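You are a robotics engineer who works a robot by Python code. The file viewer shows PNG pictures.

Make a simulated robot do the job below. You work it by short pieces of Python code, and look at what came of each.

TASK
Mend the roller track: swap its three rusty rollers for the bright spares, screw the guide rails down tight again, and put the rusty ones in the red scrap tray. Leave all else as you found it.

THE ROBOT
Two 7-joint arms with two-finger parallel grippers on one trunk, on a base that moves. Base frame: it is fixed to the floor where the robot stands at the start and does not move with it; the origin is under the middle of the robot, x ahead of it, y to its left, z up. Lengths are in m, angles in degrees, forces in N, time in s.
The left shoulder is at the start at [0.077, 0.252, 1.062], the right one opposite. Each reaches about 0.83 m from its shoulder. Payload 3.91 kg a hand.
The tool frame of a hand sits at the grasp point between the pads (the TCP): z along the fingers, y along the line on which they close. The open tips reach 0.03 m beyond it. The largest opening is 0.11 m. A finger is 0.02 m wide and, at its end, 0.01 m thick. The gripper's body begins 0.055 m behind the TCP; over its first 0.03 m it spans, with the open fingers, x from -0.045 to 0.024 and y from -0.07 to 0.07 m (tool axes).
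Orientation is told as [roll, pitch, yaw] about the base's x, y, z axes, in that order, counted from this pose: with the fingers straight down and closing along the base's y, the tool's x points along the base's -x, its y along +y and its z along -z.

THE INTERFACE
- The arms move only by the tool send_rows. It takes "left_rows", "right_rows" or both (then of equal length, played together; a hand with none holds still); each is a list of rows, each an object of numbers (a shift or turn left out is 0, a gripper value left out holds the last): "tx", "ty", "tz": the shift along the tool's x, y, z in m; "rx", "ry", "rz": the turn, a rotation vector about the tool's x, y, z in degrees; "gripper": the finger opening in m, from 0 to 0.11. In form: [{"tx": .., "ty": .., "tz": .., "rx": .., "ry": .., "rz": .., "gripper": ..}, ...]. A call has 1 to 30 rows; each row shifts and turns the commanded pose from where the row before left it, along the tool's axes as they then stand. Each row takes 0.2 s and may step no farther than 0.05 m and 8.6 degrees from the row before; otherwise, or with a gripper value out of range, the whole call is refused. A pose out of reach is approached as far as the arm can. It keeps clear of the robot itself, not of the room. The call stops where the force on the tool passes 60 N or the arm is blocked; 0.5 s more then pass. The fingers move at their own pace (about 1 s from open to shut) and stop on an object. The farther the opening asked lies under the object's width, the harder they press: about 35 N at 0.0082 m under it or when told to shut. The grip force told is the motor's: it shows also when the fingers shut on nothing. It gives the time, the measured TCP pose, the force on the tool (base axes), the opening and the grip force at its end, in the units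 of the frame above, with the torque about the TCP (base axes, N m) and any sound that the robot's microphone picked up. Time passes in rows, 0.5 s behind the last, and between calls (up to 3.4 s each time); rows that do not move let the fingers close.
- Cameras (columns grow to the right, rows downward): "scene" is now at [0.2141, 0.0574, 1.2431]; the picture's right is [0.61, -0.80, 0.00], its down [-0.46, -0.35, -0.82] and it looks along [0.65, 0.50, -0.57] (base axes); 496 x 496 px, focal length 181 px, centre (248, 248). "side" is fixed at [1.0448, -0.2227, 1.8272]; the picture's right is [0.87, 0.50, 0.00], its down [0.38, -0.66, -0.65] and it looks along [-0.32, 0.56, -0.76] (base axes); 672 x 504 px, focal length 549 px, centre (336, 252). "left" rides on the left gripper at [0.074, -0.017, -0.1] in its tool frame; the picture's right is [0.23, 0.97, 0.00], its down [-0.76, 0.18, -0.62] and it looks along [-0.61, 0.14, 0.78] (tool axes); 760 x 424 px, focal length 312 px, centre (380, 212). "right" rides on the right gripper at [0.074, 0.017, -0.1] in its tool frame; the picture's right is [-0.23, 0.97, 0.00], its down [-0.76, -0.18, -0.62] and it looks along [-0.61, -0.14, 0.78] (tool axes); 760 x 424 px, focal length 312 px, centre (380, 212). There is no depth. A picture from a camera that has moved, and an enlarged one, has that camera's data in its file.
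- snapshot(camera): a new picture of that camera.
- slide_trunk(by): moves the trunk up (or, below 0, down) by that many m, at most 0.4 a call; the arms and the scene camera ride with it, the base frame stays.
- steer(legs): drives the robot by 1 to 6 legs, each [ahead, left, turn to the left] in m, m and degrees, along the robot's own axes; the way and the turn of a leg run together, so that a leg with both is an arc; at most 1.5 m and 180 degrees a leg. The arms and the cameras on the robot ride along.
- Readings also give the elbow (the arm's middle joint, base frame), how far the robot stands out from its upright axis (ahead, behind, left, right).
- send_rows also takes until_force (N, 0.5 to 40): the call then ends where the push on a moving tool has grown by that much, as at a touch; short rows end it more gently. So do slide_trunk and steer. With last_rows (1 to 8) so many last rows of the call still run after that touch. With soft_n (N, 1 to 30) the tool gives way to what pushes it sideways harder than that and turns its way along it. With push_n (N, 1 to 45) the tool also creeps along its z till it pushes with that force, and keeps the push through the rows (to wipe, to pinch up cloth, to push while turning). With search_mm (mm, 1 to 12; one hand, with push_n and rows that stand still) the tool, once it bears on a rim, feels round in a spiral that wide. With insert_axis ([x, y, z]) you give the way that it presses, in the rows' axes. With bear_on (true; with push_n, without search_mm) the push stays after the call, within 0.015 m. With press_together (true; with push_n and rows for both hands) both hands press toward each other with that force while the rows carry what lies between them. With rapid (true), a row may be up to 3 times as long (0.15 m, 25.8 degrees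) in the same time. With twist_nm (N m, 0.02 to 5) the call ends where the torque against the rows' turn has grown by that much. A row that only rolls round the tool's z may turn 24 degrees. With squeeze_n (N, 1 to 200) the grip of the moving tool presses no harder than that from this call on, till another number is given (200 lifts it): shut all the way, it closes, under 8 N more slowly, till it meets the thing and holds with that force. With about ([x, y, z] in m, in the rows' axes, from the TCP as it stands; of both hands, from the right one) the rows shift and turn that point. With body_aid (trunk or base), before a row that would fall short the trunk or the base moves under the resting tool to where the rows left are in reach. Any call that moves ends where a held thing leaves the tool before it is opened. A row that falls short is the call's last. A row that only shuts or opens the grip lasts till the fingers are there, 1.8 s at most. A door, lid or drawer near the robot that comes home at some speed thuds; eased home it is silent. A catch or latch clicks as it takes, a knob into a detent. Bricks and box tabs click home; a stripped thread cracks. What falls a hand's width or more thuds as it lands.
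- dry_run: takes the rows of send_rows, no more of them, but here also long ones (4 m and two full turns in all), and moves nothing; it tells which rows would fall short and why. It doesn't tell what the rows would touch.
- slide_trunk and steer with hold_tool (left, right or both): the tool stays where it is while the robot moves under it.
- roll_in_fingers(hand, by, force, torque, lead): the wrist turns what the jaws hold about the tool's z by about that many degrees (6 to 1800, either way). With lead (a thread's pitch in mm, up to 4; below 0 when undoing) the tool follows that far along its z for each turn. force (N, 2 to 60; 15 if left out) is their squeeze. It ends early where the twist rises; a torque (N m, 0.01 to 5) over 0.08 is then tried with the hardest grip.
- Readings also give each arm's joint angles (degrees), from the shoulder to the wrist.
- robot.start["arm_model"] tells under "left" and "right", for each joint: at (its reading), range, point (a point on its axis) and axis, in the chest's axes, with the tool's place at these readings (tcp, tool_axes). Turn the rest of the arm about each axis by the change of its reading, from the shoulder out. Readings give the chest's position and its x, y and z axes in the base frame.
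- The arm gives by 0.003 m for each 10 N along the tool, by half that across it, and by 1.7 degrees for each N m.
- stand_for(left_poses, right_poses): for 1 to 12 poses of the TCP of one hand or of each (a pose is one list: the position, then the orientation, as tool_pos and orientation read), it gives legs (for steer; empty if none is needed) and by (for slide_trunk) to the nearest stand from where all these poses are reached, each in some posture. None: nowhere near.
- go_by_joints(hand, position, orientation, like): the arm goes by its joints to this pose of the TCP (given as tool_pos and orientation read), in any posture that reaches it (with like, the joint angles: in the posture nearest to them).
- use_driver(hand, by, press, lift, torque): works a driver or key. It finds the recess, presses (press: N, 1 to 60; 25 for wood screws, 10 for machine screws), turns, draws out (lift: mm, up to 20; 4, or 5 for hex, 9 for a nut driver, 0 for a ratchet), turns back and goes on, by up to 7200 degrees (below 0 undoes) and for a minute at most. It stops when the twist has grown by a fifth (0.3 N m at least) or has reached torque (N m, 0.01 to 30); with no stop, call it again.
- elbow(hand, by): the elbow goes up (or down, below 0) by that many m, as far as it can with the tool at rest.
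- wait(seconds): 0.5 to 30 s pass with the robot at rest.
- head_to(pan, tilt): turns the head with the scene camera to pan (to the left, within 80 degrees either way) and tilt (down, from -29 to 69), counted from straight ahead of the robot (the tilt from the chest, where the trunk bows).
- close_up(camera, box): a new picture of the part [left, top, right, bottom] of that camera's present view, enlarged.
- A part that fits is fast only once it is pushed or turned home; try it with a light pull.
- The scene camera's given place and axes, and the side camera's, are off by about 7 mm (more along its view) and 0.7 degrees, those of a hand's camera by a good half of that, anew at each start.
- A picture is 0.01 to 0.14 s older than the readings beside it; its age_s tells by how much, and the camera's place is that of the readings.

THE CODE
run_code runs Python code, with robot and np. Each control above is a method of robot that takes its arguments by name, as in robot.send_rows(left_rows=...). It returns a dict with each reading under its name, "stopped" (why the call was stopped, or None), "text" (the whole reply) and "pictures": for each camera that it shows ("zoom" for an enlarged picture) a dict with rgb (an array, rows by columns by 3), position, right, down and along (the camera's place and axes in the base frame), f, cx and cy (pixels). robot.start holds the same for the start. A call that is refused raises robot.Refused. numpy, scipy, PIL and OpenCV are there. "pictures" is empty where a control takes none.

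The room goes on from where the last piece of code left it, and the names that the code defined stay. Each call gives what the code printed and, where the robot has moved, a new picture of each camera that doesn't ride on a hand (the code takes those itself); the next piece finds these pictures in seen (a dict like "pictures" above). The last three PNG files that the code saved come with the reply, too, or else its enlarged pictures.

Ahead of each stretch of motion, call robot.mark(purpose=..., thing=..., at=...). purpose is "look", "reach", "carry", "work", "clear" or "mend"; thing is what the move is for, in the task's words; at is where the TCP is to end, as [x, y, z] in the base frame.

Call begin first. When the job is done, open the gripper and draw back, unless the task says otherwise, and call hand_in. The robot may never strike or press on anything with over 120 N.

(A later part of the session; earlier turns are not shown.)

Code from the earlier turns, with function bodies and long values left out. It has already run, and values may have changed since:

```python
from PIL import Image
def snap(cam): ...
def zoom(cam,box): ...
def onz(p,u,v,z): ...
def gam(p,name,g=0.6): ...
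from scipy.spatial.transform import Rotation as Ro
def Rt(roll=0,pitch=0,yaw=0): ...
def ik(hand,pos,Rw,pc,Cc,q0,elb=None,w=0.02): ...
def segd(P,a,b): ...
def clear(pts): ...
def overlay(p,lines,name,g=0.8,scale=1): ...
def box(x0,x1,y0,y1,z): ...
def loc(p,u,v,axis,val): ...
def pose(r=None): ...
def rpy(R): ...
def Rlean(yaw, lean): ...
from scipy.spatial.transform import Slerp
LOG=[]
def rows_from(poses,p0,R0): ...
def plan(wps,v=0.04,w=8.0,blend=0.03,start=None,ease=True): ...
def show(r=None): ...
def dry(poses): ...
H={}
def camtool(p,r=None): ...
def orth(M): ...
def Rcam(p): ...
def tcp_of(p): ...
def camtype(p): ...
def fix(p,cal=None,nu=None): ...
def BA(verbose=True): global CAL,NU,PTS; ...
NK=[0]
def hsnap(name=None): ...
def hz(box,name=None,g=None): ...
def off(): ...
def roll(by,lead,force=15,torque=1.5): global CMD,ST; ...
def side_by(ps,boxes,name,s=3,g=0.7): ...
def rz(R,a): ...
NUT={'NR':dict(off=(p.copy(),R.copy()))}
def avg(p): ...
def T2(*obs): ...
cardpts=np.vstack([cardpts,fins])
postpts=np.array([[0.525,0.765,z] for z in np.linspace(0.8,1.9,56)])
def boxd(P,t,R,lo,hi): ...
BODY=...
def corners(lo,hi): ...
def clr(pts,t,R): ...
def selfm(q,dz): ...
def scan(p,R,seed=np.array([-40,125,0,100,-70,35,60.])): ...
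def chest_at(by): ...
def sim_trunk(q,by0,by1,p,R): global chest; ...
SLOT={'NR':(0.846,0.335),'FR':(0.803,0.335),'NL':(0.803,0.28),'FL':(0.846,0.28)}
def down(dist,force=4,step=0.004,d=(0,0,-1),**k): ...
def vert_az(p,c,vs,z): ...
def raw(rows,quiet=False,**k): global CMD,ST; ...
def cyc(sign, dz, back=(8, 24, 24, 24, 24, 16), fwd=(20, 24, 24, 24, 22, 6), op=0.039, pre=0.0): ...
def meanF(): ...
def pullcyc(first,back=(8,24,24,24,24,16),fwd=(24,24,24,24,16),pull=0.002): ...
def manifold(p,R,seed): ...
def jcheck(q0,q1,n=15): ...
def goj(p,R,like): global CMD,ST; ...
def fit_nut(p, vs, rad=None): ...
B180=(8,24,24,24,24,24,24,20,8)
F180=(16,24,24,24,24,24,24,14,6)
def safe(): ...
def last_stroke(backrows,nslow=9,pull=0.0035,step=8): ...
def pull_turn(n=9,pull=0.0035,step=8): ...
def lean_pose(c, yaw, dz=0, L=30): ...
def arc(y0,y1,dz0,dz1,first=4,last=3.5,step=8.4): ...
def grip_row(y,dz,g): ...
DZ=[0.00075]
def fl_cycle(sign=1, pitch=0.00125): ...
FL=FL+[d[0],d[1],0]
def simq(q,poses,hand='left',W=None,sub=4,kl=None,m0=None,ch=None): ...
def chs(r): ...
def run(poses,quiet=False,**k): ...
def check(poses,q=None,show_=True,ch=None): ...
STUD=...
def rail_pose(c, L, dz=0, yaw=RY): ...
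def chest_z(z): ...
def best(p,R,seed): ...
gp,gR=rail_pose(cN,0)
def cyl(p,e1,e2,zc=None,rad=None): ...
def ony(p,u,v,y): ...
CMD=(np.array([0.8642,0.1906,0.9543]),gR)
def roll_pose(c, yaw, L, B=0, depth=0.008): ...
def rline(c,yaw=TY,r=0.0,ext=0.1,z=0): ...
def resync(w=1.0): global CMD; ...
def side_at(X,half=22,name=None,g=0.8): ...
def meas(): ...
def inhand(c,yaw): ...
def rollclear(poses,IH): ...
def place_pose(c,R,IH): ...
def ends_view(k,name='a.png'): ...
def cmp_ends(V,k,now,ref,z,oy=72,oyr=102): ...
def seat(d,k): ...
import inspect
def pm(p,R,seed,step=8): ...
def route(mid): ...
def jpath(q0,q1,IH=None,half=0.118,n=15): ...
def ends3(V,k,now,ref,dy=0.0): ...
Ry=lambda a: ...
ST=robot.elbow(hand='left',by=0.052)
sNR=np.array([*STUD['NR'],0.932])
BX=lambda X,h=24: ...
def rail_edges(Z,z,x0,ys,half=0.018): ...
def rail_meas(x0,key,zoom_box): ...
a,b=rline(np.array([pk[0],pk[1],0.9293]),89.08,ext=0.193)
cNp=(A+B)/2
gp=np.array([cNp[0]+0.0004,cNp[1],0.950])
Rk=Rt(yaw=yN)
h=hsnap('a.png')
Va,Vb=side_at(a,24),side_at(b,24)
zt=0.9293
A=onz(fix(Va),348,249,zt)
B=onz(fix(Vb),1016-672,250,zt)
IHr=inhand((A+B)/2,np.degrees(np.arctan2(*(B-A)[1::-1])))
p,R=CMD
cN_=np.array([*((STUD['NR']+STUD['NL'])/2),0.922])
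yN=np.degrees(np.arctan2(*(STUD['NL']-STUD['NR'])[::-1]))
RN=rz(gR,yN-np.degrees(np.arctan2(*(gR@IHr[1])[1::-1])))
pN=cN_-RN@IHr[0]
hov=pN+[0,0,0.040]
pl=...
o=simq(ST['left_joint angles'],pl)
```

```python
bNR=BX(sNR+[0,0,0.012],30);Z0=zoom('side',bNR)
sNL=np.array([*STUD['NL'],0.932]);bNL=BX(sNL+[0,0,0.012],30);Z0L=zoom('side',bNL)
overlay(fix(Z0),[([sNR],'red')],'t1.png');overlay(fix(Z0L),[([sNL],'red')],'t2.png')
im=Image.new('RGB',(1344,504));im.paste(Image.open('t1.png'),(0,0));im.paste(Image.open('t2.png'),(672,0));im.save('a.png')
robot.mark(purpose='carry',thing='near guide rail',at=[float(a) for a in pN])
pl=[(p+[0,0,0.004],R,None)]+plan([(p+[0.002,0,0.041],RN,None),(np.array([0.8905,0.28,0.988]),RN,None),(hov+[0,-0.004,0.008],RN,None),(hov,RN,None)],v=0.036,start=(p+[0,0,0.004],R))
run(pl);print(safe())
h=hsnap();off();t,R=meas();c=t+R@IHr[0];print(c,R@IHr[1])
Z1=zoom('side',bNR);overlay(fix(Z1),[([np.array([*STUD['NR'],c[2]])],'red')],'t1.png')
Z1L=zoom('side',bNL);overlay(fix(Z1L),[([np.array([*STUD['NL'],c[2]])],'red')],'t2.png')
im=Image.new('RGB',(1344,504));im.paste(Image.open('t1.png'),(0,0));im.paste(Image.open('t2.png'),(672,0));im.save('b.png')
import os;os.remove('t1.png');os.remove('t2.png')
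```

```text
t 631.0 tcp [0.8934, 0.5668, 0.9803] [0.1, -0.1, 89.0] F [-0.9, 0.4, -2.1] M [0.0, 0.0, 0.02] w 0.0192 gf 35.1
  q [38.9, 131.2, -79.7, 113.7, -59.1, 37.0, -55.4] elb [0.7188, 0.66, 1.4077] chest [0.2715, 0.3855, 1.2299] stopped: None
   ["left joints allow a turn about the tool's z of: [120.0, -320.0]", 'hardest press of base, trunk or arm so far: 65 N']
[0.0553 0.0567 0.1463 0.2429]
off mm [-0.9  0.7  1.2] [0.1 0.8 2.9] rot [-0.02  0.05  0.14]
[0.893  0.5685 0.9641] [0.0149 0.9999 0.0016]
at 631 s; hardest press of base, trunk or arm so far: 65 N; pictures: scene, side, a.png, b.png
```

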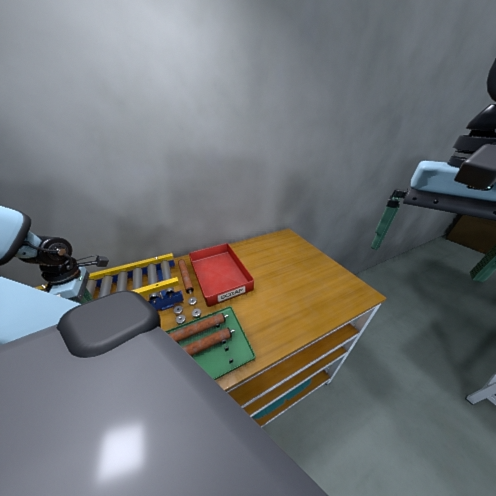

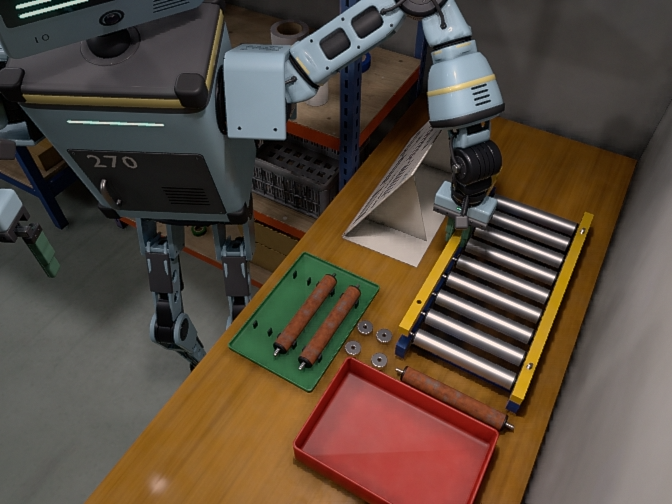

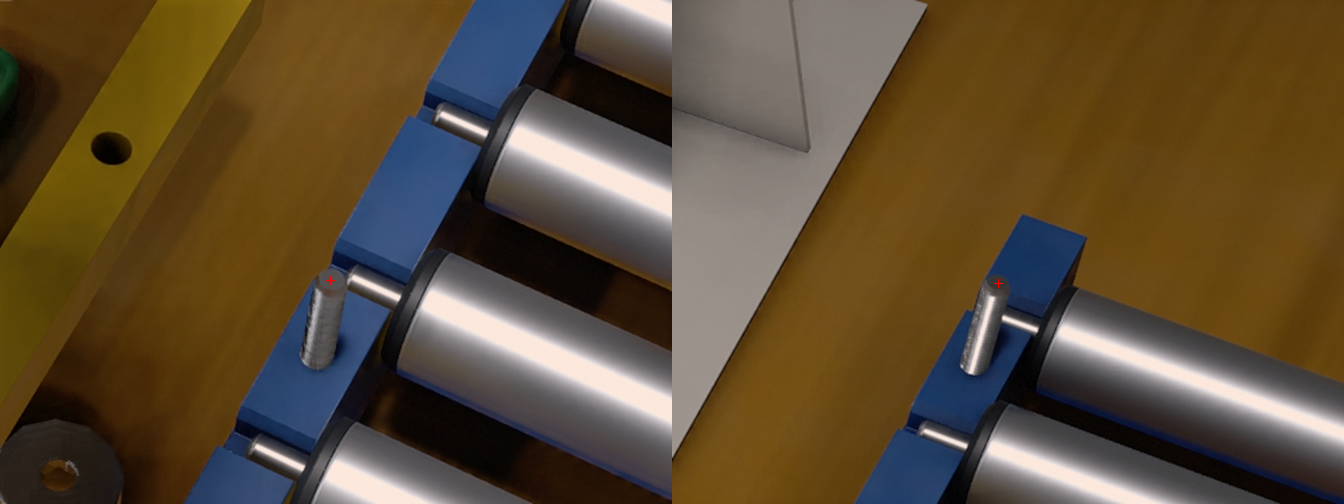

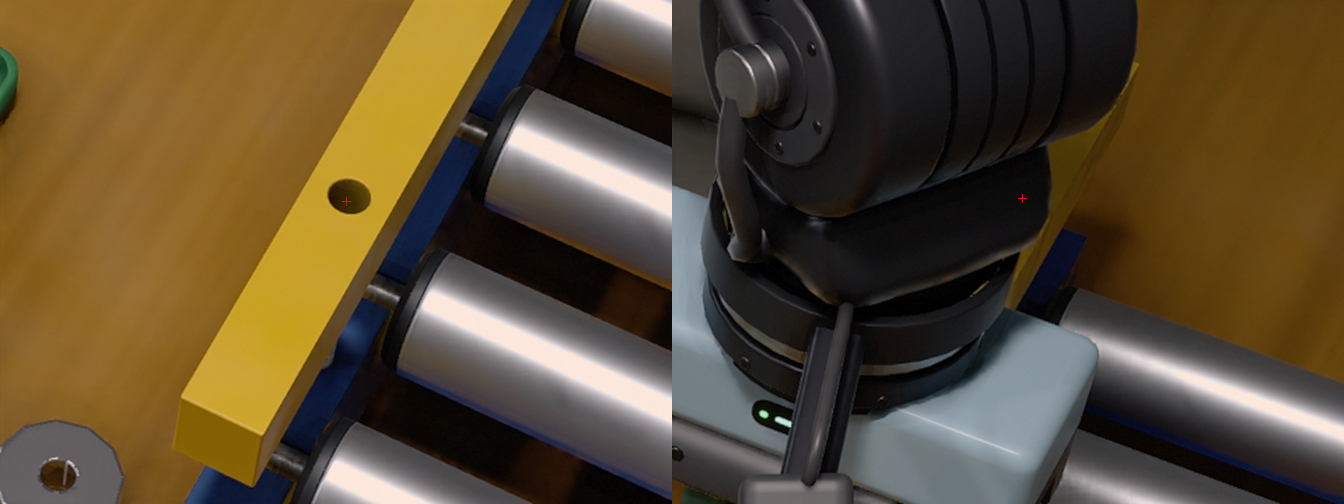

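```python
print(onz(fix(Z1),349,196,c[2]-0.0003),STUD['NR'],onz(fix(Z0L),996-672,284,0.932))
p,R=CMD;p=p+[0.0001,-0.0013,0]
D=t[2]-0.9405
ps=[(p+[0,0,-z],R,None) for z in np.concatenate([[0.003,0.006,0.009,0.012,0.015],np.linspace(0.019,D,6)])]
check(ps)
run(ps,until_force=5);print(safe())
h=hsnap('a.png');off();t,R=meas();print(t,t+R@IHr[0])
Z=zoom('side',bNR);gam(Z,'b.png',0.8)
```

```text
[0.8901 0.3769 0.9638] [0.8902 0.3749] [0.8961 0.76   0.932 ]
n 11 clear [0.031 0.058 0.149 0.242] at [10 10  0  0] ens [0.031, 0.028, 0.025] err 0.0 q [ 36. 125. -81. 112. -63.  31. -52.] elb [0.744 0.651 1.383] margin J2 17
t 632.9 tcp [0.8952, 0.5663, 0.9668] [0.0, -0.1, 89.2] F [0.7, 0.0, -2.6] M [0.01, 0.0, 0.01] w 0.0192 gf 35.1
  q [37.7, 129.0, -80.2, 113.2, -60.3, 34.8, -54.2] elb [0.7267, 0.6564, 1.3981] chest [0.2711, 0.3857, 1.23] stopped: stopped in row 7 (left hand): the force on the tool changed by as much as was asked; the commanded pose now lies on the row's line, as far along as the tool got
   ["left joints allow a turn about the tool's z of: [120.0, -330.0]", 'hardest press of base, trunk or arm so far: 65 N', "stopped in row 7 (left hand): the force on the tool changed by as much as was asked; the commanded pose now lies on the row's line, as far along as the tool got"]
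[0.0481 0.0624 0.1523 0.2415]
off mm [0. 0. 0.] [-2.5  0.1 -0.1] rot [-0.1  -0.   -0.03]
[0.894  0.5664 0.9667] [0.8931 0.568  0.9497]
at 633 s; hardest press of base, trunk or arm so far: 65 N; pictures: scene, side, a.png, b.png
```

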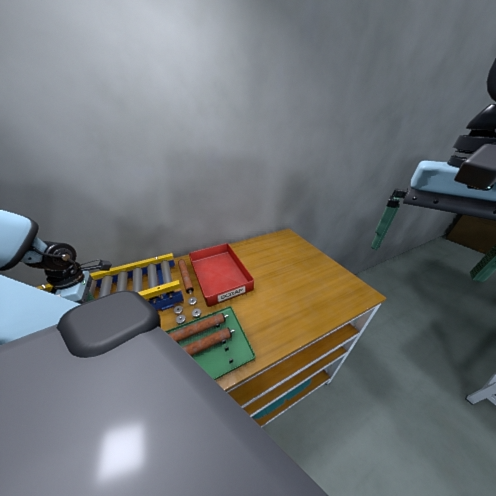

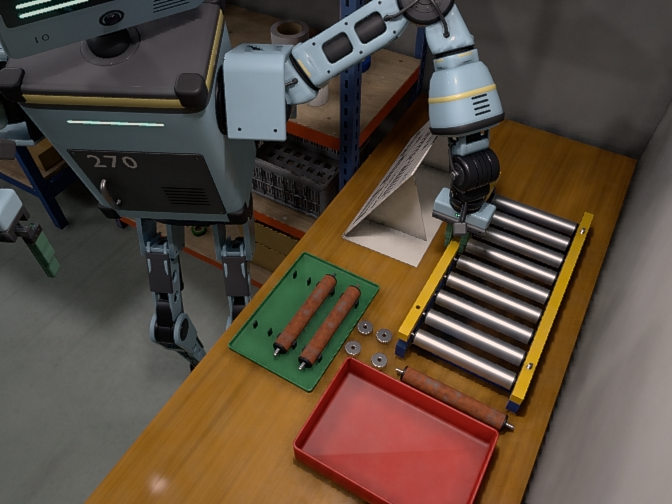

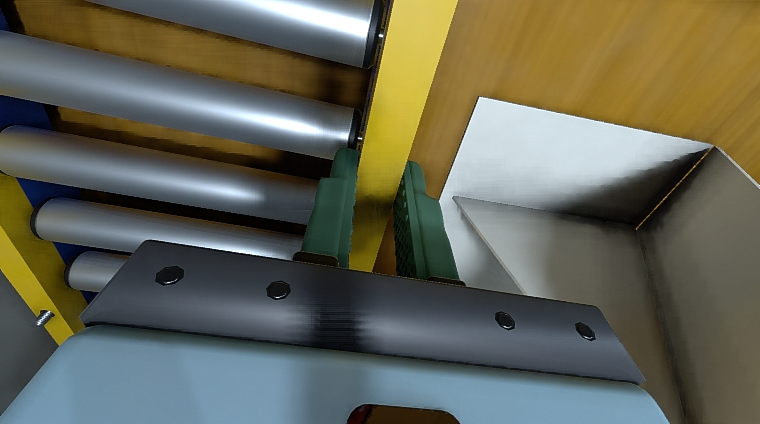

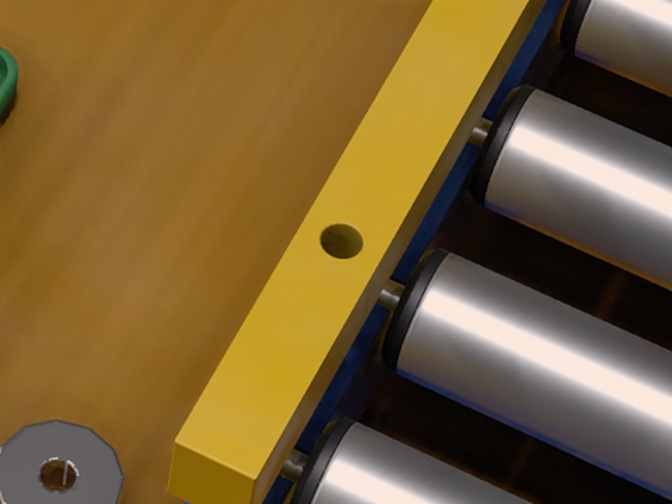

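```python
print(onz(fix(Z),341.5,241,0.9497),ony(Z,341.5,241,0.3755),ony(Z,341.5,241,0.3749),STUD['NR'])
ZL=zoom('side',bNL)
side_by([Z1L,ZL],[(200,0,600,400)]*2,'b.png',2,0.6)
Hn=H['k%d'%NK[0]];Hp=H['k%d'%(NK[0]-1)]
side_by([Hp,Hn],[(300,0,500,280)]*2,'a.png',3,0.9)
print(R@IHr[1])
```

```text
[0.8911 0.3743 0.9497] [0.8908 0.3755 0.948 ] [0.8909 0.3749 0.9489] [0.8902 0.3749]
[0.0121 0.9999 0.0017]
at 633 s; hardest press of base, trunk or arm so far: 65 N; pictures: b.png, a.png
```

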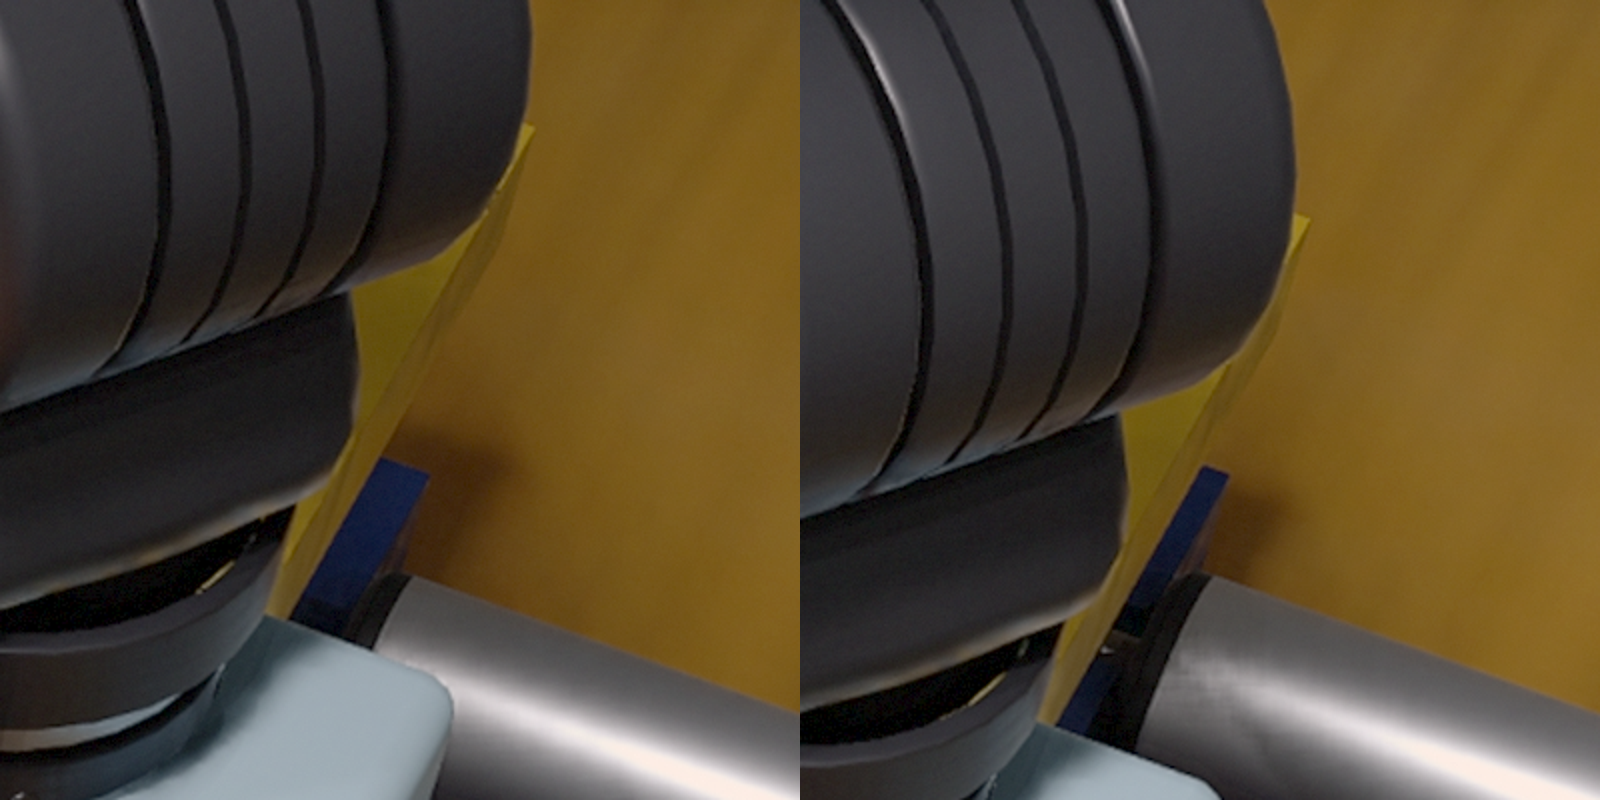

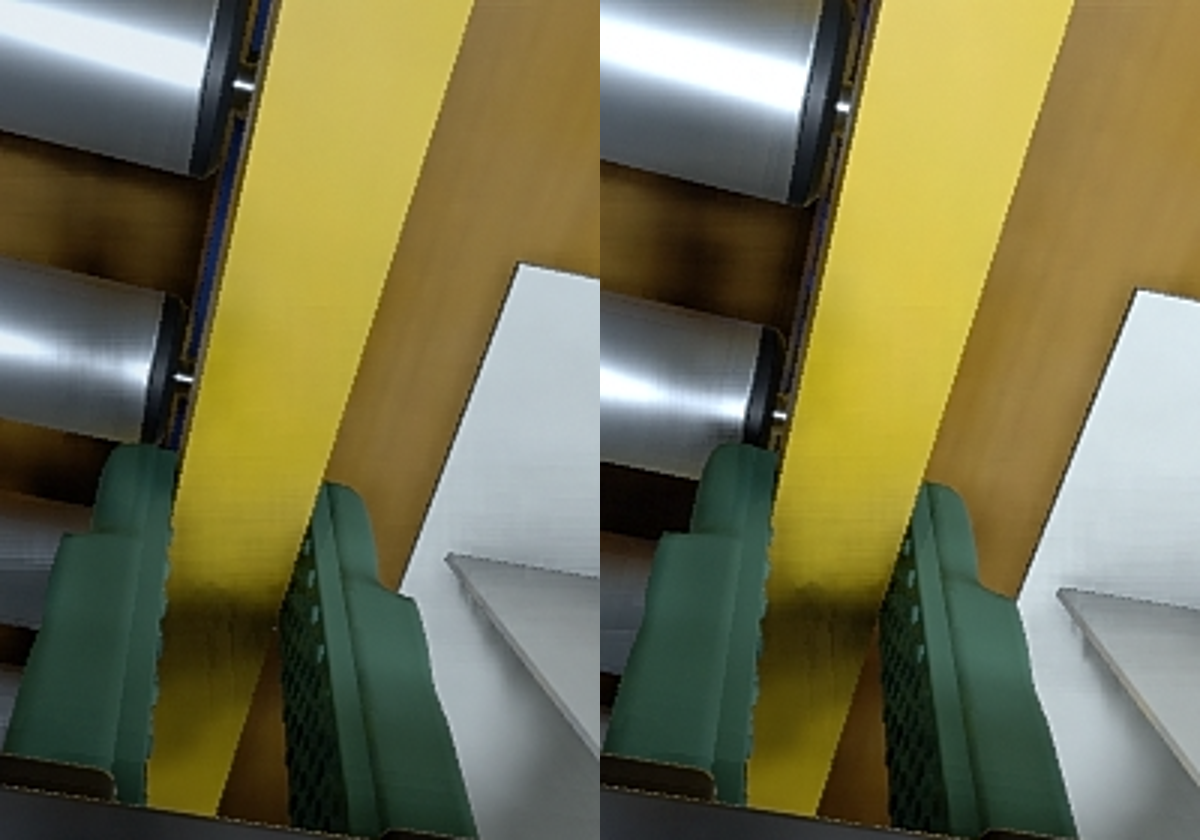

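```python
cL0=onz(fix(Z1L),466.5,63,0.9645);cL1=onz(fix(ZL),455,109,0.950);print(cL0,cL1)
cR0=onz(fix(Z1),265,436,0.9638);cR1=onz(fix(Z),255,478,0.9493);print(cR0,cR1)
for a_,b_,hl in((cR0,cL0,onz(fix(Z1),349,196,0.9638)),(cR1,cL1,onz(fix(Z),341.5,241,0.9493))):
    u=(b_-a_);L=np.linalg.norm(u);u/=L;print('len',L,'yaw',np.degrees(np.arctan2(u[1],u[0])),'right hole',hl[:2]-STUD['NR'],'left hole',(hl+u*0.386)[:2]-onz(fix(Z0L),996-672,284,0.932)[:2])
print(onz(fix(Z0),331,280,0.932))
```

```text
[0.9068 0.8293 0.9645] [0.9078 0.8264 0.95  ]
[0.8996 0.3093 0.9638] [0.8997 0.3073 0.9493]
len 0.5199939452575282 yaw 89.2062707495488 right hole [-0.0001  0.002 ] left hole [-0.0007  0.0029]
len 0.5191683295113321 yaw 89.10162846489699 right hole [ 0.0008 -0.0003] left hole [0.001  0.0006]
[0.8902 0.3752 0.932 ]
at 633 s; hardest press of base, trunk or arm so far: 65 N; pictures: none, as the robot has not moved
```

```python
p,R=CMD;p=p+[-0.0007,0,0]
D=t[2]-0.9405
ps=[(p+[0,0,-z],R,None) for z in np.linspace(0.002,D,9)]
run(ps,until_force=7);print(safe())
h=hsnap('a.png');off();t,R=meas();print(t,t+R@IHr[0])
Z=zoom('side',bNR);gam(Z,'b.png',0.8)
```

```text
t 635.0 tcp [0.8943, 0.5647, 0.9412] [-0.1, -0.1, 89.1] F [0.8, 2.7, 1.2] M [-0.03, -0.08, -0.01] w 0.0192 gf 35.5
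  q [35.8, 125.6, -81.3, 112.2, -62.5, 31.2, -52.2] elb [0.7414, 0.6488, 1.3854] chest [0.2707, 0.3859, 1.23] stopped: None
   ["left joints allow a turn about the tool's z of: [130.0, -330.0]", 'hardest press of base, trunk or arm so far: 65 N']
[0.0311 0.0585 0.1605 0.2424]
off mm [-0.2 -1.6  0.6] [-2.3  0.3  1.1] rot [-0.13 -0.16  0.04]
[0.8932 0.5656 0.9414] [0.8924 0.5673 0.9243]
at 635 s; hardest press of base, trunk or arm so far: 65 N; pictures: scene, side, a.png, b.png
```

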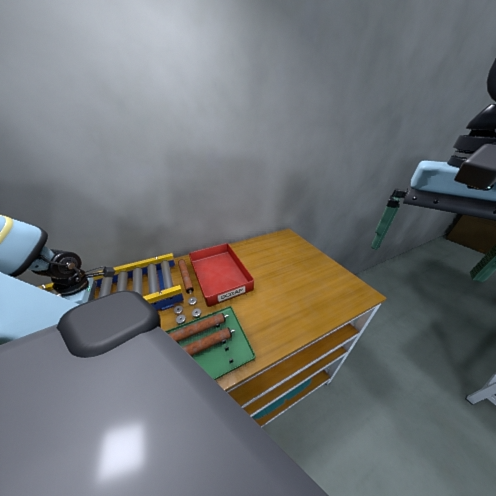

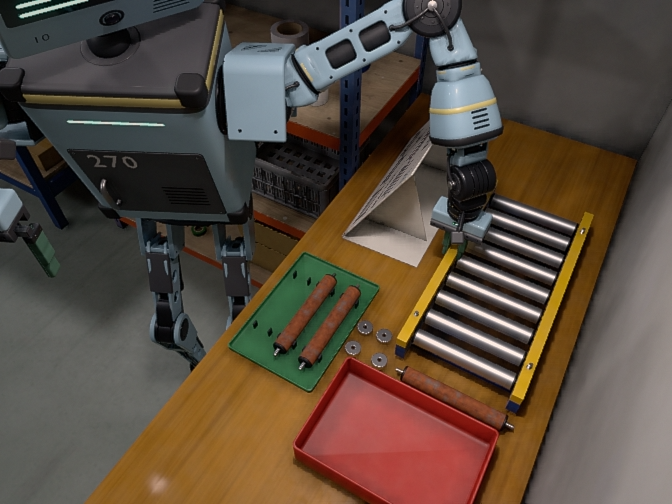

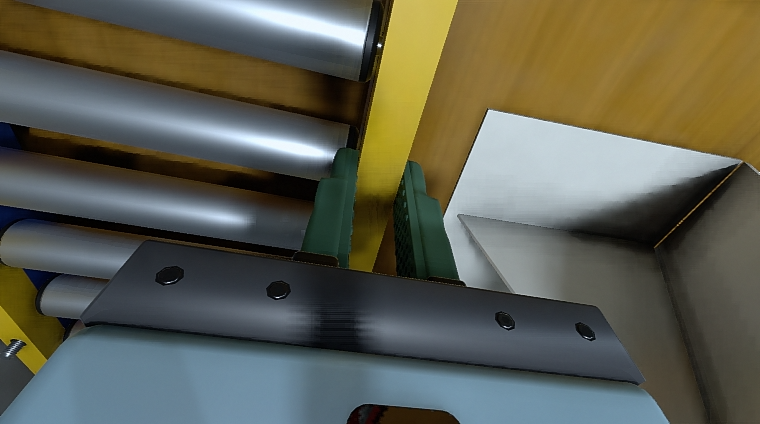

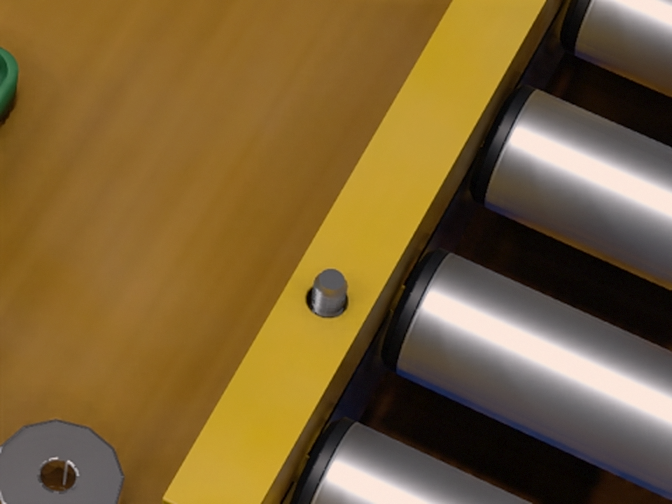

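```python
for k in NUT:
    for a,b in NUT[k].items():
        if isinstance(b,tuple) and len(b)==2 and np.shape(b[1])==(3,3): print(k,a,b[0].round(4),np.round(rpy(b[1]),2))
        elif isinstance(b,dict): print(k,a,'dict',list(b)[:6], b.get('left_joint angles'), b.get('left_tool_pos'))
        else: print(k,a,str(b)[:200])
print(SLOT,FL,DZ,B180,F180)
print(BODY)
print(cardpts.min(0),cardpts.max(0),postpts.min(0),postpts.max(0))
for r in LOG:
    if 60<r['clock']<200: print(r['clock'],r['left_tool_pos'],r['left_orientation'],np.round(r['left_joint angles']),r['left_width'],r['left_ft_force'],r['left_moment'][2],(r['stopped'] or '')[:50])
```

```text
NR off [0.891  0.3757 0.9615] [  0.2  -0.2 -90.2]
NR park [0.846  0.335  0.8832] [  0.   0. 180.]
FR off [1.1183 0.3711 0.9625] [  0.   0. 101.]
FR park [0.8033 0.3345 0.8824] [  0.   0. 180.]
NL off [0.8968 0.7605 0.9628] [  0.   0. -72.]
NL park [0.8032 0.2794 0.8826] [  0.   0. 180.]
FL off [1.1191 0.7487 0.9642] [   0.   30. -115.]
FL park [0.8494 0.2798 0.885 ] [  0.  30. 180.]
{'NR': (0.846, 0.335), 'FR': (0.803, 0.335), 'NL': (0.803, 0.28), 'FL': (0.86, 0.28)} [1.1235 0.7581 0.9392] [0.0054375000000000005] (8, 24, 24, 24, 24, 24, 24, 20, 8) (16, 24, 24, 24, 24, 24, 24, 14, 6)
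[(array([-0.024, -0.058, -0.105]), array([ 0.024,  0.058, -0.055])), (array([-0.047, -0.02 , -0.1  ]), array([ 0.   ,  0.02 , -0.055])), (array([ 0.03 , -0.034, -0.13 ]), array([ 0.098, -0.005, -0.092])), (array([-0.01 , -0.04 , -0.055]), array([0.01, 0.04, 0.03]))]
[0.629 0.539 0.852] [0.815 0.959 1.115] [0.525 0.765 0.8  ] [0.525 0.765 1.9  ]
at 635 s; hardest press of base, trunk or arm so far: 65 N; pictures: none, as the robot has not moved
```

```python
print(len(LOG))
for r in LOG:
    if r['clock']<485: print(r['clock'],r['left_tool_pos'],r['left_orientation'],np.round(r['left_joint angles']).astype(int),r['left_width'],r['left_ft_force'],r['left_moment'][2],round(r['chest position'][2],3),(r['stopped'] or '')[28:60])
```

```text
3743, 0.9539] [-0.4, 0.2, 90.2] [  9 103 -33 108 -86  56 -12] 0.0402 [-0.7, -0.5, -0.6] -0.02 1.258 
203.3 [0.8912, 0.3758, 0.9591] [0.0, -0.3, -130.1] [  7 104 -32 108 -84  55 126] 0.0306 [0.6, -0.4, 0.2] 0.01 1.258 
204.4 [0.891, 0.3757, 0.9595] [0.2, -0.2, -130.2] [  7 105 -32 108 -84  54 126] 0.0305 [0.5, -1.6, -0.1] 0.0 1.258 : the force on the tool changed 
205.8 [0.891, 0.3762, 0.9595] [0.2, 0.3, -92.5] [  6 105 -30 108 -84  54 164] 0.0311 [-0.1, 0.0, 0.1] -0.25 1.258 
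206.6 [0.8911, 0.3762, 0.9595] [0.2, 0.3, -104.0] [  6 105 -30 108 -85  55 153] 0.0311 [1.2, 1.9, -0.4] 0.04 1.258 
208.0 [0.8898, 0.3748, 0.9608] [0.1, 0.5, -90.2] [  6 105 -30 108 -84  55 167] 0.0311 [0.2, 0.7, -0.4] 0.0 1.258 
209.4 [0.8904, 0.3751, 0.9825] [0.3, 0.3, -90.2] [  8 108 -31 109 -81  55 166] 0.0311 [0.6, 0.1, -0.4] -0.05 1.258 
215.6 [0.8459, 0.3358, 0.8934] [0.2, -0.4, -179.8] [  0 122 -26 120 -80  34  88] 0.0311 [0.0, -0.2, -0.1] 0.0 1.197 
216.9 [0.8453, 0.3348, 0.8826] [0.0, 0.0, -179.8] [ -3 121 -25 120 -83  33  90] 0.0311 [-0.3, 0.6, 0.6] -0.02 1.197 : the force on the tool changed 
222.8 [1.1181, 0.3704, 0.9826] [0.1, 0.2, -5.2] [ -33  110   21   46  -57   75 -156] 0.0441 [-0.2, -0.5, -0.1] 0.0 1.197 
224.8 [1.1192, 0.3712, 0.9562] [0.0, 0.3, -10.2] [ -39  110   22   46  -54   72 -162] 0.0298 [-2.4, -2.2, 0.2] -0.04 1.197 
225.9 [1.1191, 0.371, 0.9562] [0.1, -0.1, 9.9] [ -38  110   20   46  -53   70 -142] 0.0297 [0.4, 0.2, 2.2] -0.03 1.197 
227.2 [1.1197, 0.3708, 0.9565] [0.0, 0.0, 110.1] [-35 114   7  46 -41  67 -46] 0.0298 [0.0, -2.4, 2.6] 0.0 1.199 
234.9 [1.1196, 0.371, 0.9565] [-0.1, 0.1, 109.8] [-38 113  12  45 -44  68 -45] 0.0289 [0.4, -1.2, 1.4] -0.03 1.203 
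242.6 [1.1188, 0.371, 0.956] [0.1, -0.1, 110.1] [-40 114  12  44 -43  68 -46] 0.0303 [-0.3, 0.0, -0.6] -0.06 1.204 
250.3 [1.118, 0.3725, 0.9579] [0.0, 0.1, 110.0] [-42 113  15  44 -45  68 -45] 0.0308 [0.1, -1.4, 0.7] 0.01 1.209 
258.1 [1.1198, 0.3706, 0.959] [0.1, -0.1, 110.3] [-44 114  16  43 -44  68 -45] 0.029 [2.6, -1.5, 0.9] -0.01 1.212 
266.1 [1.1182, 0.3727, 0.9597] [-0.2, 0.0, 110.1] [-43 113  15  44 -44  68 -45] 0.0308 [0.0, -0.4, 2.4] -0.02 1.211 
270.5 [1.1184, 0.3717, 0.961] [-0.3, 0.0, 110.3] [-42 113  16  44 -46  68 -44] 0.0289 [2.8, -1.3, 1.0] -0.07 1.21 
271.6 [1.1184, 0.3718, 0.961] [0.0, 0.0, 110.6] [-42 113  16  45 -46  68 -44] 0.0289 [3.2, -2.8, -3.1] -0.04 1.21 : the force on the tool changed 
276.4 [1.1171, 0.3744, 0.9627] [-0.4, 0.2, 109.9] [-42 112  18  45 -50  69 -43] 0.0307 [3.6, -0.3, -1.6] -0.12 1.212 
280.4 [1.1185, 0.3702, 0.9624] [0.0, 0.0, 100.9] [-44 112  20  43 -48  70 -54] 0.0307 [0.2, -1.0, -0.6] 0.02 1.212 
281.5 [1.1187, 0.3704, 0.9776] [0.0, 0.0, 100.8] [-41 112  18  44 -49  71 -53] 0.0307 [0.2, -0.3, -1.4] 0.01 1.21 
285.0 [0.8042, 0.3363, 0.8947] [-0.3, -0.2, 179.7] [ -9 125 -22 126 -91  30 103] 0.0307 [-0.2, 0.4, -0.5] 0.01 1.211 
286.4 [0.8039, 0.3339, 0.8822] [-0.2, -0.1, -179.9] [-13 124 -20 125 -94  29 106] 0.0307 [0.1, 0.2, 0.0] -0.01 1.213 : the force on the tool changed 
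289.1 [0.9202, 0.4215, 1.1004] [0.1, -0.1, 170.2] [ 37 134 -45 109 -53  62  40] 0.0438 [0.7, 0.5, 0.1] 0.03 1.213 
294.6 [0.8985, 0.7616, 0.9549] [0.3, 0.1, 109.1] [  14  125 -107   92   31   40 -131] 0.0418 [0.0, 0.0, 0.4] 0.02 1.203 
295.8 [0.8971, 0.7589, 0.9544] [0.2, 0.1, 110.0] [  14  125 -106   92   31   40 -130] 0.03 [-1.0, -1.6, 0.8] 0.05 1.203 
298.4 [0.8957, 0.7609, 0.9553] [0.1, 0.2, -69.9] [-25 121 -96  92  66  56  29] 0.0291 [0.6, 6.1, -0.9] -0.03 1.204 
304.0 [0.8958, 0.7621, 0.9561] [0.1, 0.4, -69.9] [-25 121 -96  92  66  56  29] 0.0291 [-0.8, 6.0, -1.0] -0.02 1.205 
309.4 [0.8958, 0.7618, 0.9561] [0.2, 0.1, -69.5] [-23 121 -97  92  65  56  30] 0.0291 [-1.5, 2.9, 0.5] -0.04 1.202 
314.7 [0.8967, 0.7617, 0.9574] [-0.1, 0.1, -69.9] [-25 121 -96  92  66  57  30] 0.0291 [-2.1, 4.2, 2.1] -0.06 1.206 
320.8 [0.8955, 0.7611, 0.9583] [-0.1, 0.0, -69.8] [-24 121 -96  92  65  57  30] 0.0291 [-0.3, 3.1, 2.1] -0.01 1.205 
326.1 [0.8955, 0.7609, 0.9586] [0.0, 0.0, -69.9] [-25 121 -96  92  66  57  30] 0.0291 [-0.2, 3.1, 3.5] -0.03 1.207 
331.8 [0.8975, 0.7624, 0.9591] [0.1, 0.0, -69.8] [-26 121 -96  92  66  57  29] 0.0291 [-1.5, 3.9, 3.0] -0.02 1.207 
337.6 [0.8975, 0.7624, 0.9594] [0.0, -0.1, -69.9] [-24 121 -96  92  65  57  30] 0.0291 [-1.6, 4.1, 0.6] -0.04 1.207 
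339.9 [0.8974, 0.7599, 0.9594] [-0.2, -0.2, -160.2] [ -10  122 -100   92   54   49  -55] 0.0291 [-0.3, 2.5, 0.3] -0.04 1.208 
343.2 [0.8961, 0.7609, 0.9622] [0.2, -0.1, -71.8] [-27 121 -96  92  66  57  27] 0.0291 [-0.5, 1.8, -0.6] 0.02 1.21 
344.2 [0.8982, 0.7601, 0.9776] [0.0, 0.0, -71.8] [-26 123 -98  93  66  59  27] 0.0291 [0.6, -0.6, -1.5] -0.02 1.21 
348.9 [0.8023, 0.2793, 0.8892] [0.1, -0.3, -180.1] [-21 142 -15 122 -69  17  95] 0.0291 [0.1, -0.5, -0.4] -0.02 1.202 
350.2 [0.8038, 0.2792, 0.8827] [0.1, -0.2, -180.1] [-21 140 -14 122 -74  18  99] 0.0291 [0.0, 0.5, 0.7] -0.01 1.2 : the force on the tool changed 
353.1 [0.9505, 0.3992, 1.0794] [0.0, 15.0, -180.0] [ 36 134 -43 114 -70  51  64] 0.0437 [-0.1, -0.5, -0.4] 0.0 1.201 
358.2 [1.1171, 0.7578, 0.9565] [0.0, 29.8, 170.1] [  22  108 -104   52   48   41  -71] 0.042 [0.9, 0.6, 0.3] 0.02 1.201 
361.9 [1.1204, 0.7482, 0.9569] [0.2, 30.3, -115.1] [-50 117 -69  51  38  40  34] 0.0292 [2.6, -0.9, 0.5] -0.07 1.201 
368.2 [1.1192, 0.7464, 0.9577] [0.0, 29.8, -115.2] [-48 116 -68  51  36  40  36] 0.0287 [-2.4, -6.1, 0.8] -0.07 1.201 
374.4 [1.1204, 0.7473, 0.9569] [0.1, 29.9, -115.1] [-45 116 -70  51  36  41  35] 0.0287 [0.8, 0.0, -0.3] -0.02 1.195 
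380.7 [1.1201, 0.7482, 0.9571] [0.0, 29.9, -115.2] [-44 116 -70  51  34  40  36] 0.0287 [0.0, -2.1, 1.0] -0.02 1.195 
387.0 [1.12, 0.7482, 0.9568] [0.1, 30.1, -115.1] [-44 116 -70  52  35  40  35] 0.0287 [0.5, -2.8, -0.1] -0.08 1.195 
393.5 [1.1189, 0.7476, 0.9579] [0.2, 30.1, -114.7] [-44 116 -70  51  34  40  36] 0.0287 [-1.4, -3.7, 2.0] -0.02 1.195 
400.3 [1.12, 0.7465, 0.9577] [0.1, 29.8, -114.9] [-42 116 -70  51  31  40  37] 0.0287 [-1.6, -3.7, -0.5] -0.01 1.195 
407.1 [1.1201, 0.7466, 0.9579] [-0.2, 30.2, -114.8] [-41 116 -70  51  29  40  39] 0.0287 [-0.8, -3.0, -0.5] -0.06 1.193 
413.7 [1.1199, 0.7464, 0.958] [0.2, 29.8, -114.8] [-40 116 -70  52  28  39  39] 0.0287 [-2.1, -4.0, -4.1] -0.02 1.193 
420.6 [1.1195, 0.7482, 0.9587] [0.3, 29.9, -114.9] [-39 116 -71  52  28  39  38] 0.0287 [3.1, -3.0, 2.3] -0.06 1.191 
427.9 [1.1204, 0.7468, 0.9571] [0.2, 29.9, -114.9] [-38 116 -71  52  28  39  38] 0.0287 [0.7, -0.7, -1.8] -0.06 1.191 
434.3 [1.1205, 0.7477, 0.9591] [-0.2, 30.0, -115.2] [-38 116 -70  52  26  39  39] 0.0287 [1.4, -0.7, 0.5] -0.04 1.191 
440.8 [1.1206, 0.7482, 0.9594] [0.0, 30.0, -114.9] [-36 116 -71  52  25  39  40] 0.0287 [0.6, 0.5, 0.3] -0.05 1.191 
447.5 [1.1204, 0.7478, 0.9586] [0.0, 30.2, -115.0] [-40 116 -70  52  28  39  38] 0.0287 [0.7, -0.1, 0.7] 0.01 1.193 
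454.0 [1.1204, 0.7477, 0.9595] [0.1, 29.8, -114.8] [-39 116 -70  52  28  39  39] 0.0287 [0.1, -2.7, 0.0] 0.0 1.195 
460.5 [1.1197, 0.7486, 0.958] [-0.2, 30.1, -115.1] [-38 116 -70  52  26  39  39] 0.0287 [0.7, -0.2, -0.8] -0.03 1.192 
464.3 [1.1153, 0.7605, 0.962] [-0.1, 30.0, 154.8] [  54  108 -119   42   28   50  -76] 0.0287 [-1.5, -0.7, 0.3] -0.04 1.191 
468.0 [1.1203, 0.7467, 0.9641] [0.3, 30.1, -114.7] [-37 116 -72  52  27  39  39] 0.0287 [1.2, -1.7, -1.0] -0.01 1.191 
469.2 [1.1192, 0.7478, 0.9812] [0.2, 30.0, -114.7] [-34 117 -75  52  27  41  38] 0.0287 [-0.6, 0.4, -0.6] -0.01 1.191 
477.9 [0.845, 0.2822, 0.9114] [-1.0, 31.3, 169.5] [  19   89  -21  134 -138   83  108] 0.0287 [0.3, 0.4, 0.4] 0.0 1.191 ): the arm was blocked (upper ar
479.7 [0.8365, 0.2786, 1.0117] [0.2, 30.0, 170.2] [  30  104  -17  139 -117   81  107] 0.0287 [-0.1, -0.6, -1.2] -0.01 1.191 
483.1 [0.851, 0.2795, 0.8962] [-0.2, 29.9, 180.0] [ -20  124   -2  130 -130   58  143] 0.0287 [0.6, -0.4, -0.9] -0.05 1.197 
484.6 [0.8501, 0.2793, 0.8846] [-0.1, 30.1, -180.0] [ -24  124    0  128 -132   58  144] 0.0287 [-0.7, 0.0, -0.2] -0.04 1.198 : the force on the tool changed
at 635 s; hardest press of base, trunk or arm so far: 65 N; pictures: none, as the robot has not moved
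```

```python
Zn=side_at(np.array([0.828,0.307,0.869]),33)
overlay(fix(Zn),[([np.array([*SLOT[k],0.869])],'red') for k in SLOT],'b.png',0.7,scale=2)
```

```text
at 635 s; hardest press of base, trunk or arm so far: 65 N; pictures: b.png
```

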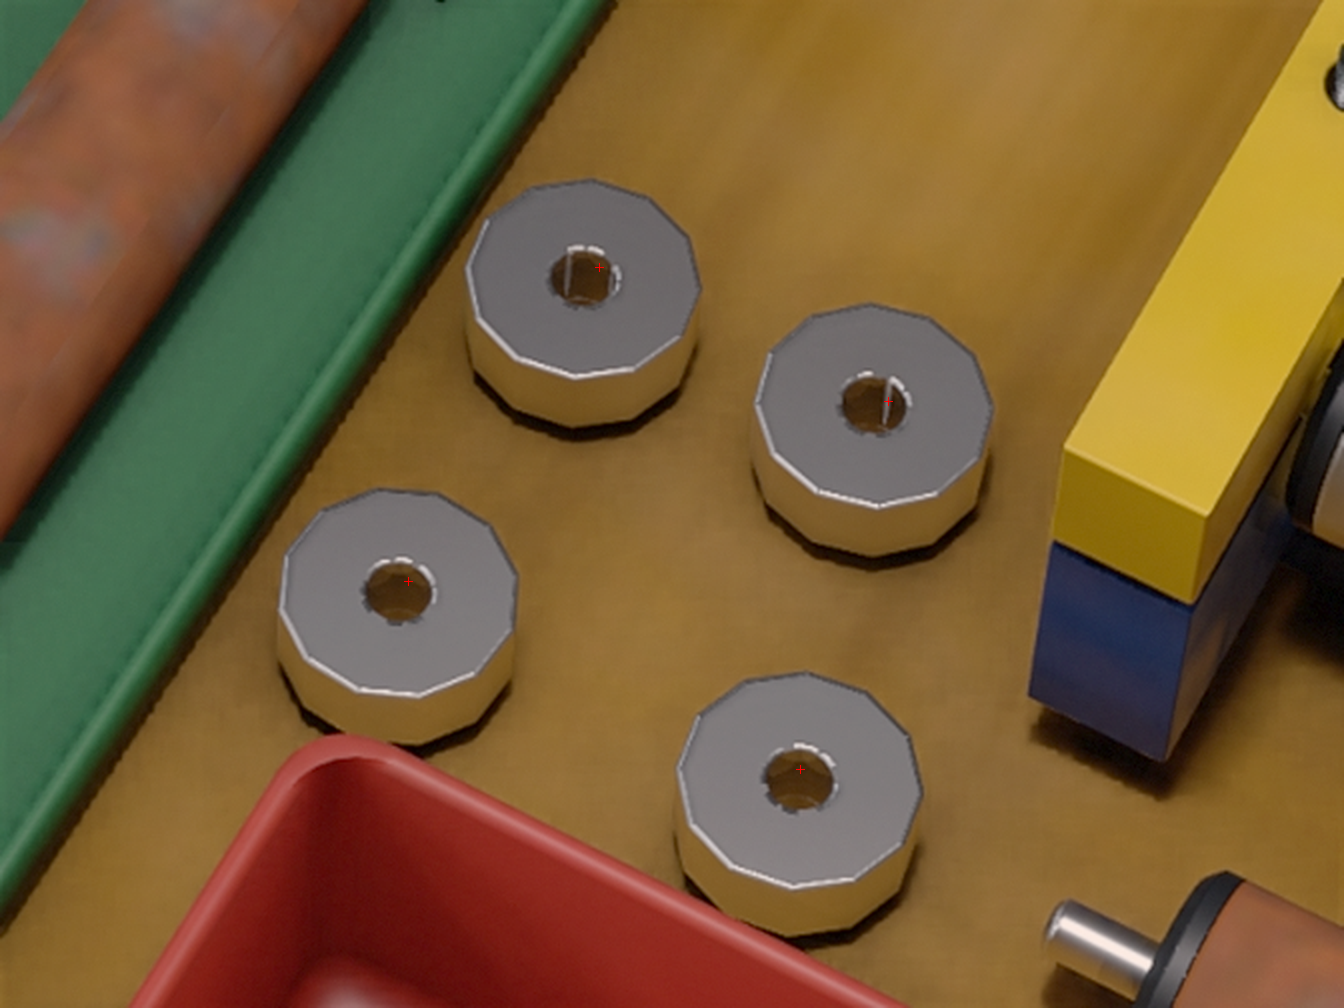

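```python
NP={k:onz(fix(Zn),u/2,v/2,0.868) for k,(u,v) in dict(FR=(584,276),NR=(875,404),NL=(399,591),FL=(800,779)).items()};print(NP)
resync()
p,R=CMD;R180=Rt(yaw=180)
g=np.array([*NP['NR'][:2],0.8838])
sl=Slerp([0,1],Ro.from_matrix([R,R180]))
pl=plan([(p+[0,0,0.04],R,0.031),(np.array([0.885,0.46,0.988]),sl(0.35).as_matrix(),0.04),(g+[0.003,0.01,0.085],sl(0.95).as_matrix(),0.04),(g+[0,0,0.024],R180,0.04)],v=0.036,blend=0.025)
q=check(pl);check(plan([(g,R180,None)],start=pl[-1][:2]),q)
for P,R_,gg in pl: print(P.round(3),round(rpy(R_)[2]),gg)
```

```text
{'FR': array([0.8015, 0.3333, 0.868 ]), 'NR': array([0.8444, 0.3343, 0.868 ]), 'NL': array([0.8024, 0.2786, 0.868 ]), 'FL': array([0.8603, 0.2793, 0.868 ])}
n 16 clear [0.042 0.051 0.151 0.226] at [0 2 1 7] ens [0.042, 0.042, 0.035] err 0.0 q [-27. 143. -25. 116. -35.  11.  55.] elb [0.782 0.394 1.394] margin J2 4
n 3 clear [0.122 0.169 0.228 0.253] at [2 0 0 0] ens [0.121, 0.12, 0.102] err 0.0 q [-33. 142. -23. 115. -35.   9.  55.] elb [0.79  0.383 1.374] margin J2 5
[0.893 0.566 0.957] 89 0.031
[0.893 0.558 0.98 ] 91 0.04
[0.891 0.535 0.983] 98 0.04
[0.889 0.51  0.985] 106 0.04
[0.887 0.485 0.986] 113 0.04
[0.884 0.461 0.987] 121 0.04
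[0.88  0.444 0.985] 128 0.04
[0.875 0.428 0.983] 136 0.04
[0.87  0.412 0.98 ] 143 0.04
[0.864 0.396 0.977] 151 0.04
[0.859 0.38  0.975] 158 0.04
[0.854 0.365 0.972] 166 0.04
[0.85  0.352 0.966] 173 0.04
[0.846 0.34  0.941] 178 0.04
[0.845 0.336 0.918] 179 0.04
[0.844 0.334 0.908] 180 0.04
at 635 s; hardest press of base, trunk or arm so far: 65 N; pictures: none, as the robot has not moved
```

```python
robot.mark(purpose='clear',thing='near guide rail',at=[float(a) for a in p+[0,0,0.04]])
run([(p,R,0.031)],quiet=True)
robot.mark(purpose='reach',thing='thumb nut for the near right stud',at=[float(a) for a in g])
pl=plan([(p+[0,0,0.04],R,0.031),(np.array([0.885,0.46,0.988]),sl(0.35).as_matrix(),0.04),(g+[0.004,0.012,0.09],sl(0.95).as_matrix(),0.04),(g+[0,0,0.06],R180,0.04)],v=0.036,blend=0.025)
run(pl);print(safe())
ST=robot.slide_trunk(by=-0.03);show();CMD=(CMD[0]+[0,0,-0.03],CMD[1])
h=hsnap('a.png');off()
ZL=zoom('side',bNL);Z=zoom('side',bNR);side_by([Z,ZL],[(0,0,672,504)]*2,'b.png',1,0.8)
```

```text
t 639.5 tcp [0.8434, 0.3343, 0.9417] [-0.3, -0.2, 179.9] F [0.7, -0.3, 0.3] M [-0.02, 0.01, -0.02] w 0.0403 gf 0.1
  q [-16.8, 138.7, -25.6, 118.8, -52.4, 20.4, 69.8] elb [0.7788, 0.4393, 1.4121] chest [0.2709, 0.3858, 1.2296] stopped: None
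   ["left joints allow a turn about the tool's z of: [260.0, -130.0]", 'hardest press of base, trunk or arm so far: 65 N']
[0.1266 0.1598 0.2283 0.2531]
t 640.5 tcp [0.8431, 0.3341, 0.911] [-0.2, 0.1, 180.1] F [-0.1, 0.3, 0.4] M [-0.02, 0.02, 0.0] w 0.0403 gf 0.1
  q [-13.0, 144.5, -30.3, 121.7, -35.8, 13.8, 54.5] elb [0.7706, 0.3979, 1.3939] chest [0.2781, 0.3688, 1.1978] stopped: None
   ['hardest press of base, trunk or arm so far: 65 N']
off mm [-1.3 -0.2 -2.8] [-1.6  0.1 -2.3] rot [ 0.31 -0.22 -0.01]
at 641 s; hardest press of base, trunk or arm so far: 65 N; pictures: scene, side, a.png, b.png
```

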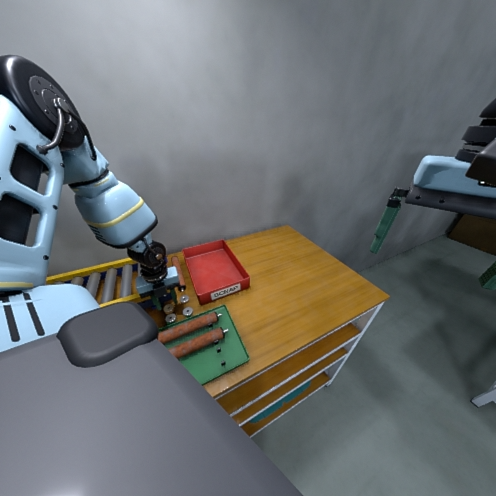

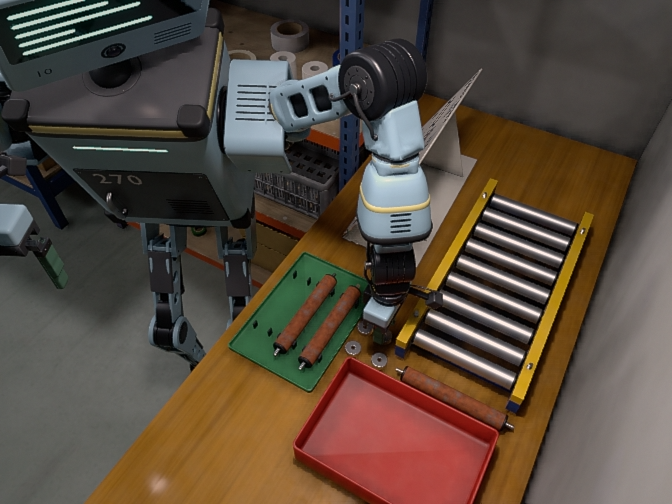

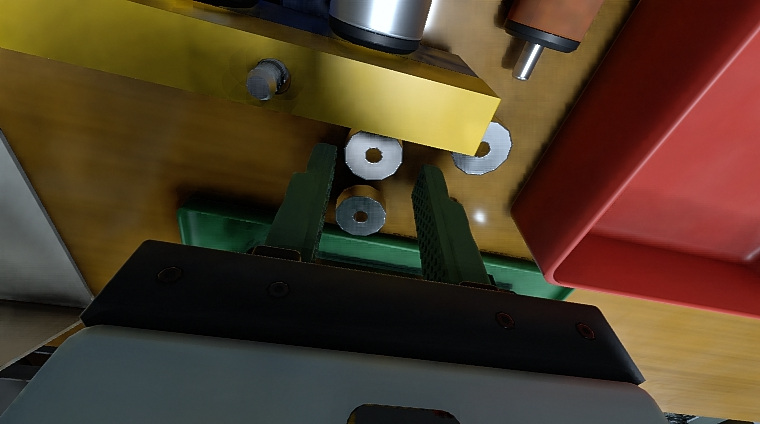

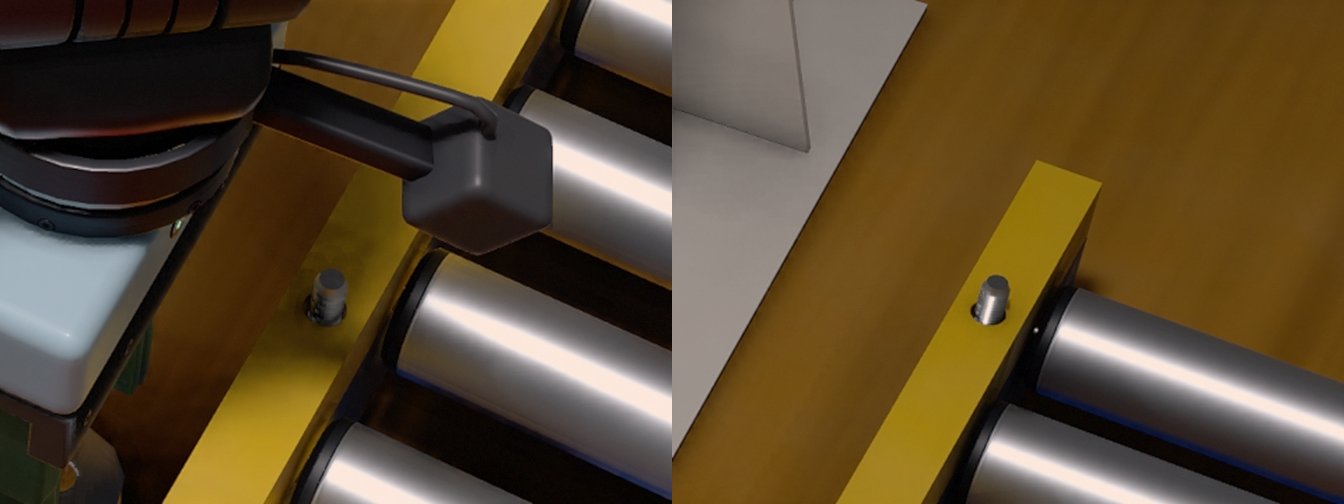

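```python
resync();h['cmd']=(CMD[0].copy(),CMD[1].copy())
zb=hz([333,125,413,185]);zb['cmd']=h['cmd'];gam(zb,'a.png',0.8)
print(zb['rgb'].shape, onz(fix(h),373.5,155.5,0.868),NP['NR'],CMD[0])
print('stud by hand cam',onz(fix(h),260,86,0.932),STUD['NR'])
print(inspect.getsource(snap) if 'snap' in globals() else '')
```

```text
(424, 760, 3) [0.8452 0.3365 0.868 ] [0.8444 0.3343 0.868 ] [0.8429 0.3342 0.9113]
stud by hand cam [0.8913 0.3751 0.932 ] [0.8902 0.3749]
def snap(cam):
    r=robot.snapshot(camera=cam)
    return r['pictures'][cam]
at 641 s; hardest press of base, trunk or arm so far: 65 N; pictures: a.png
```

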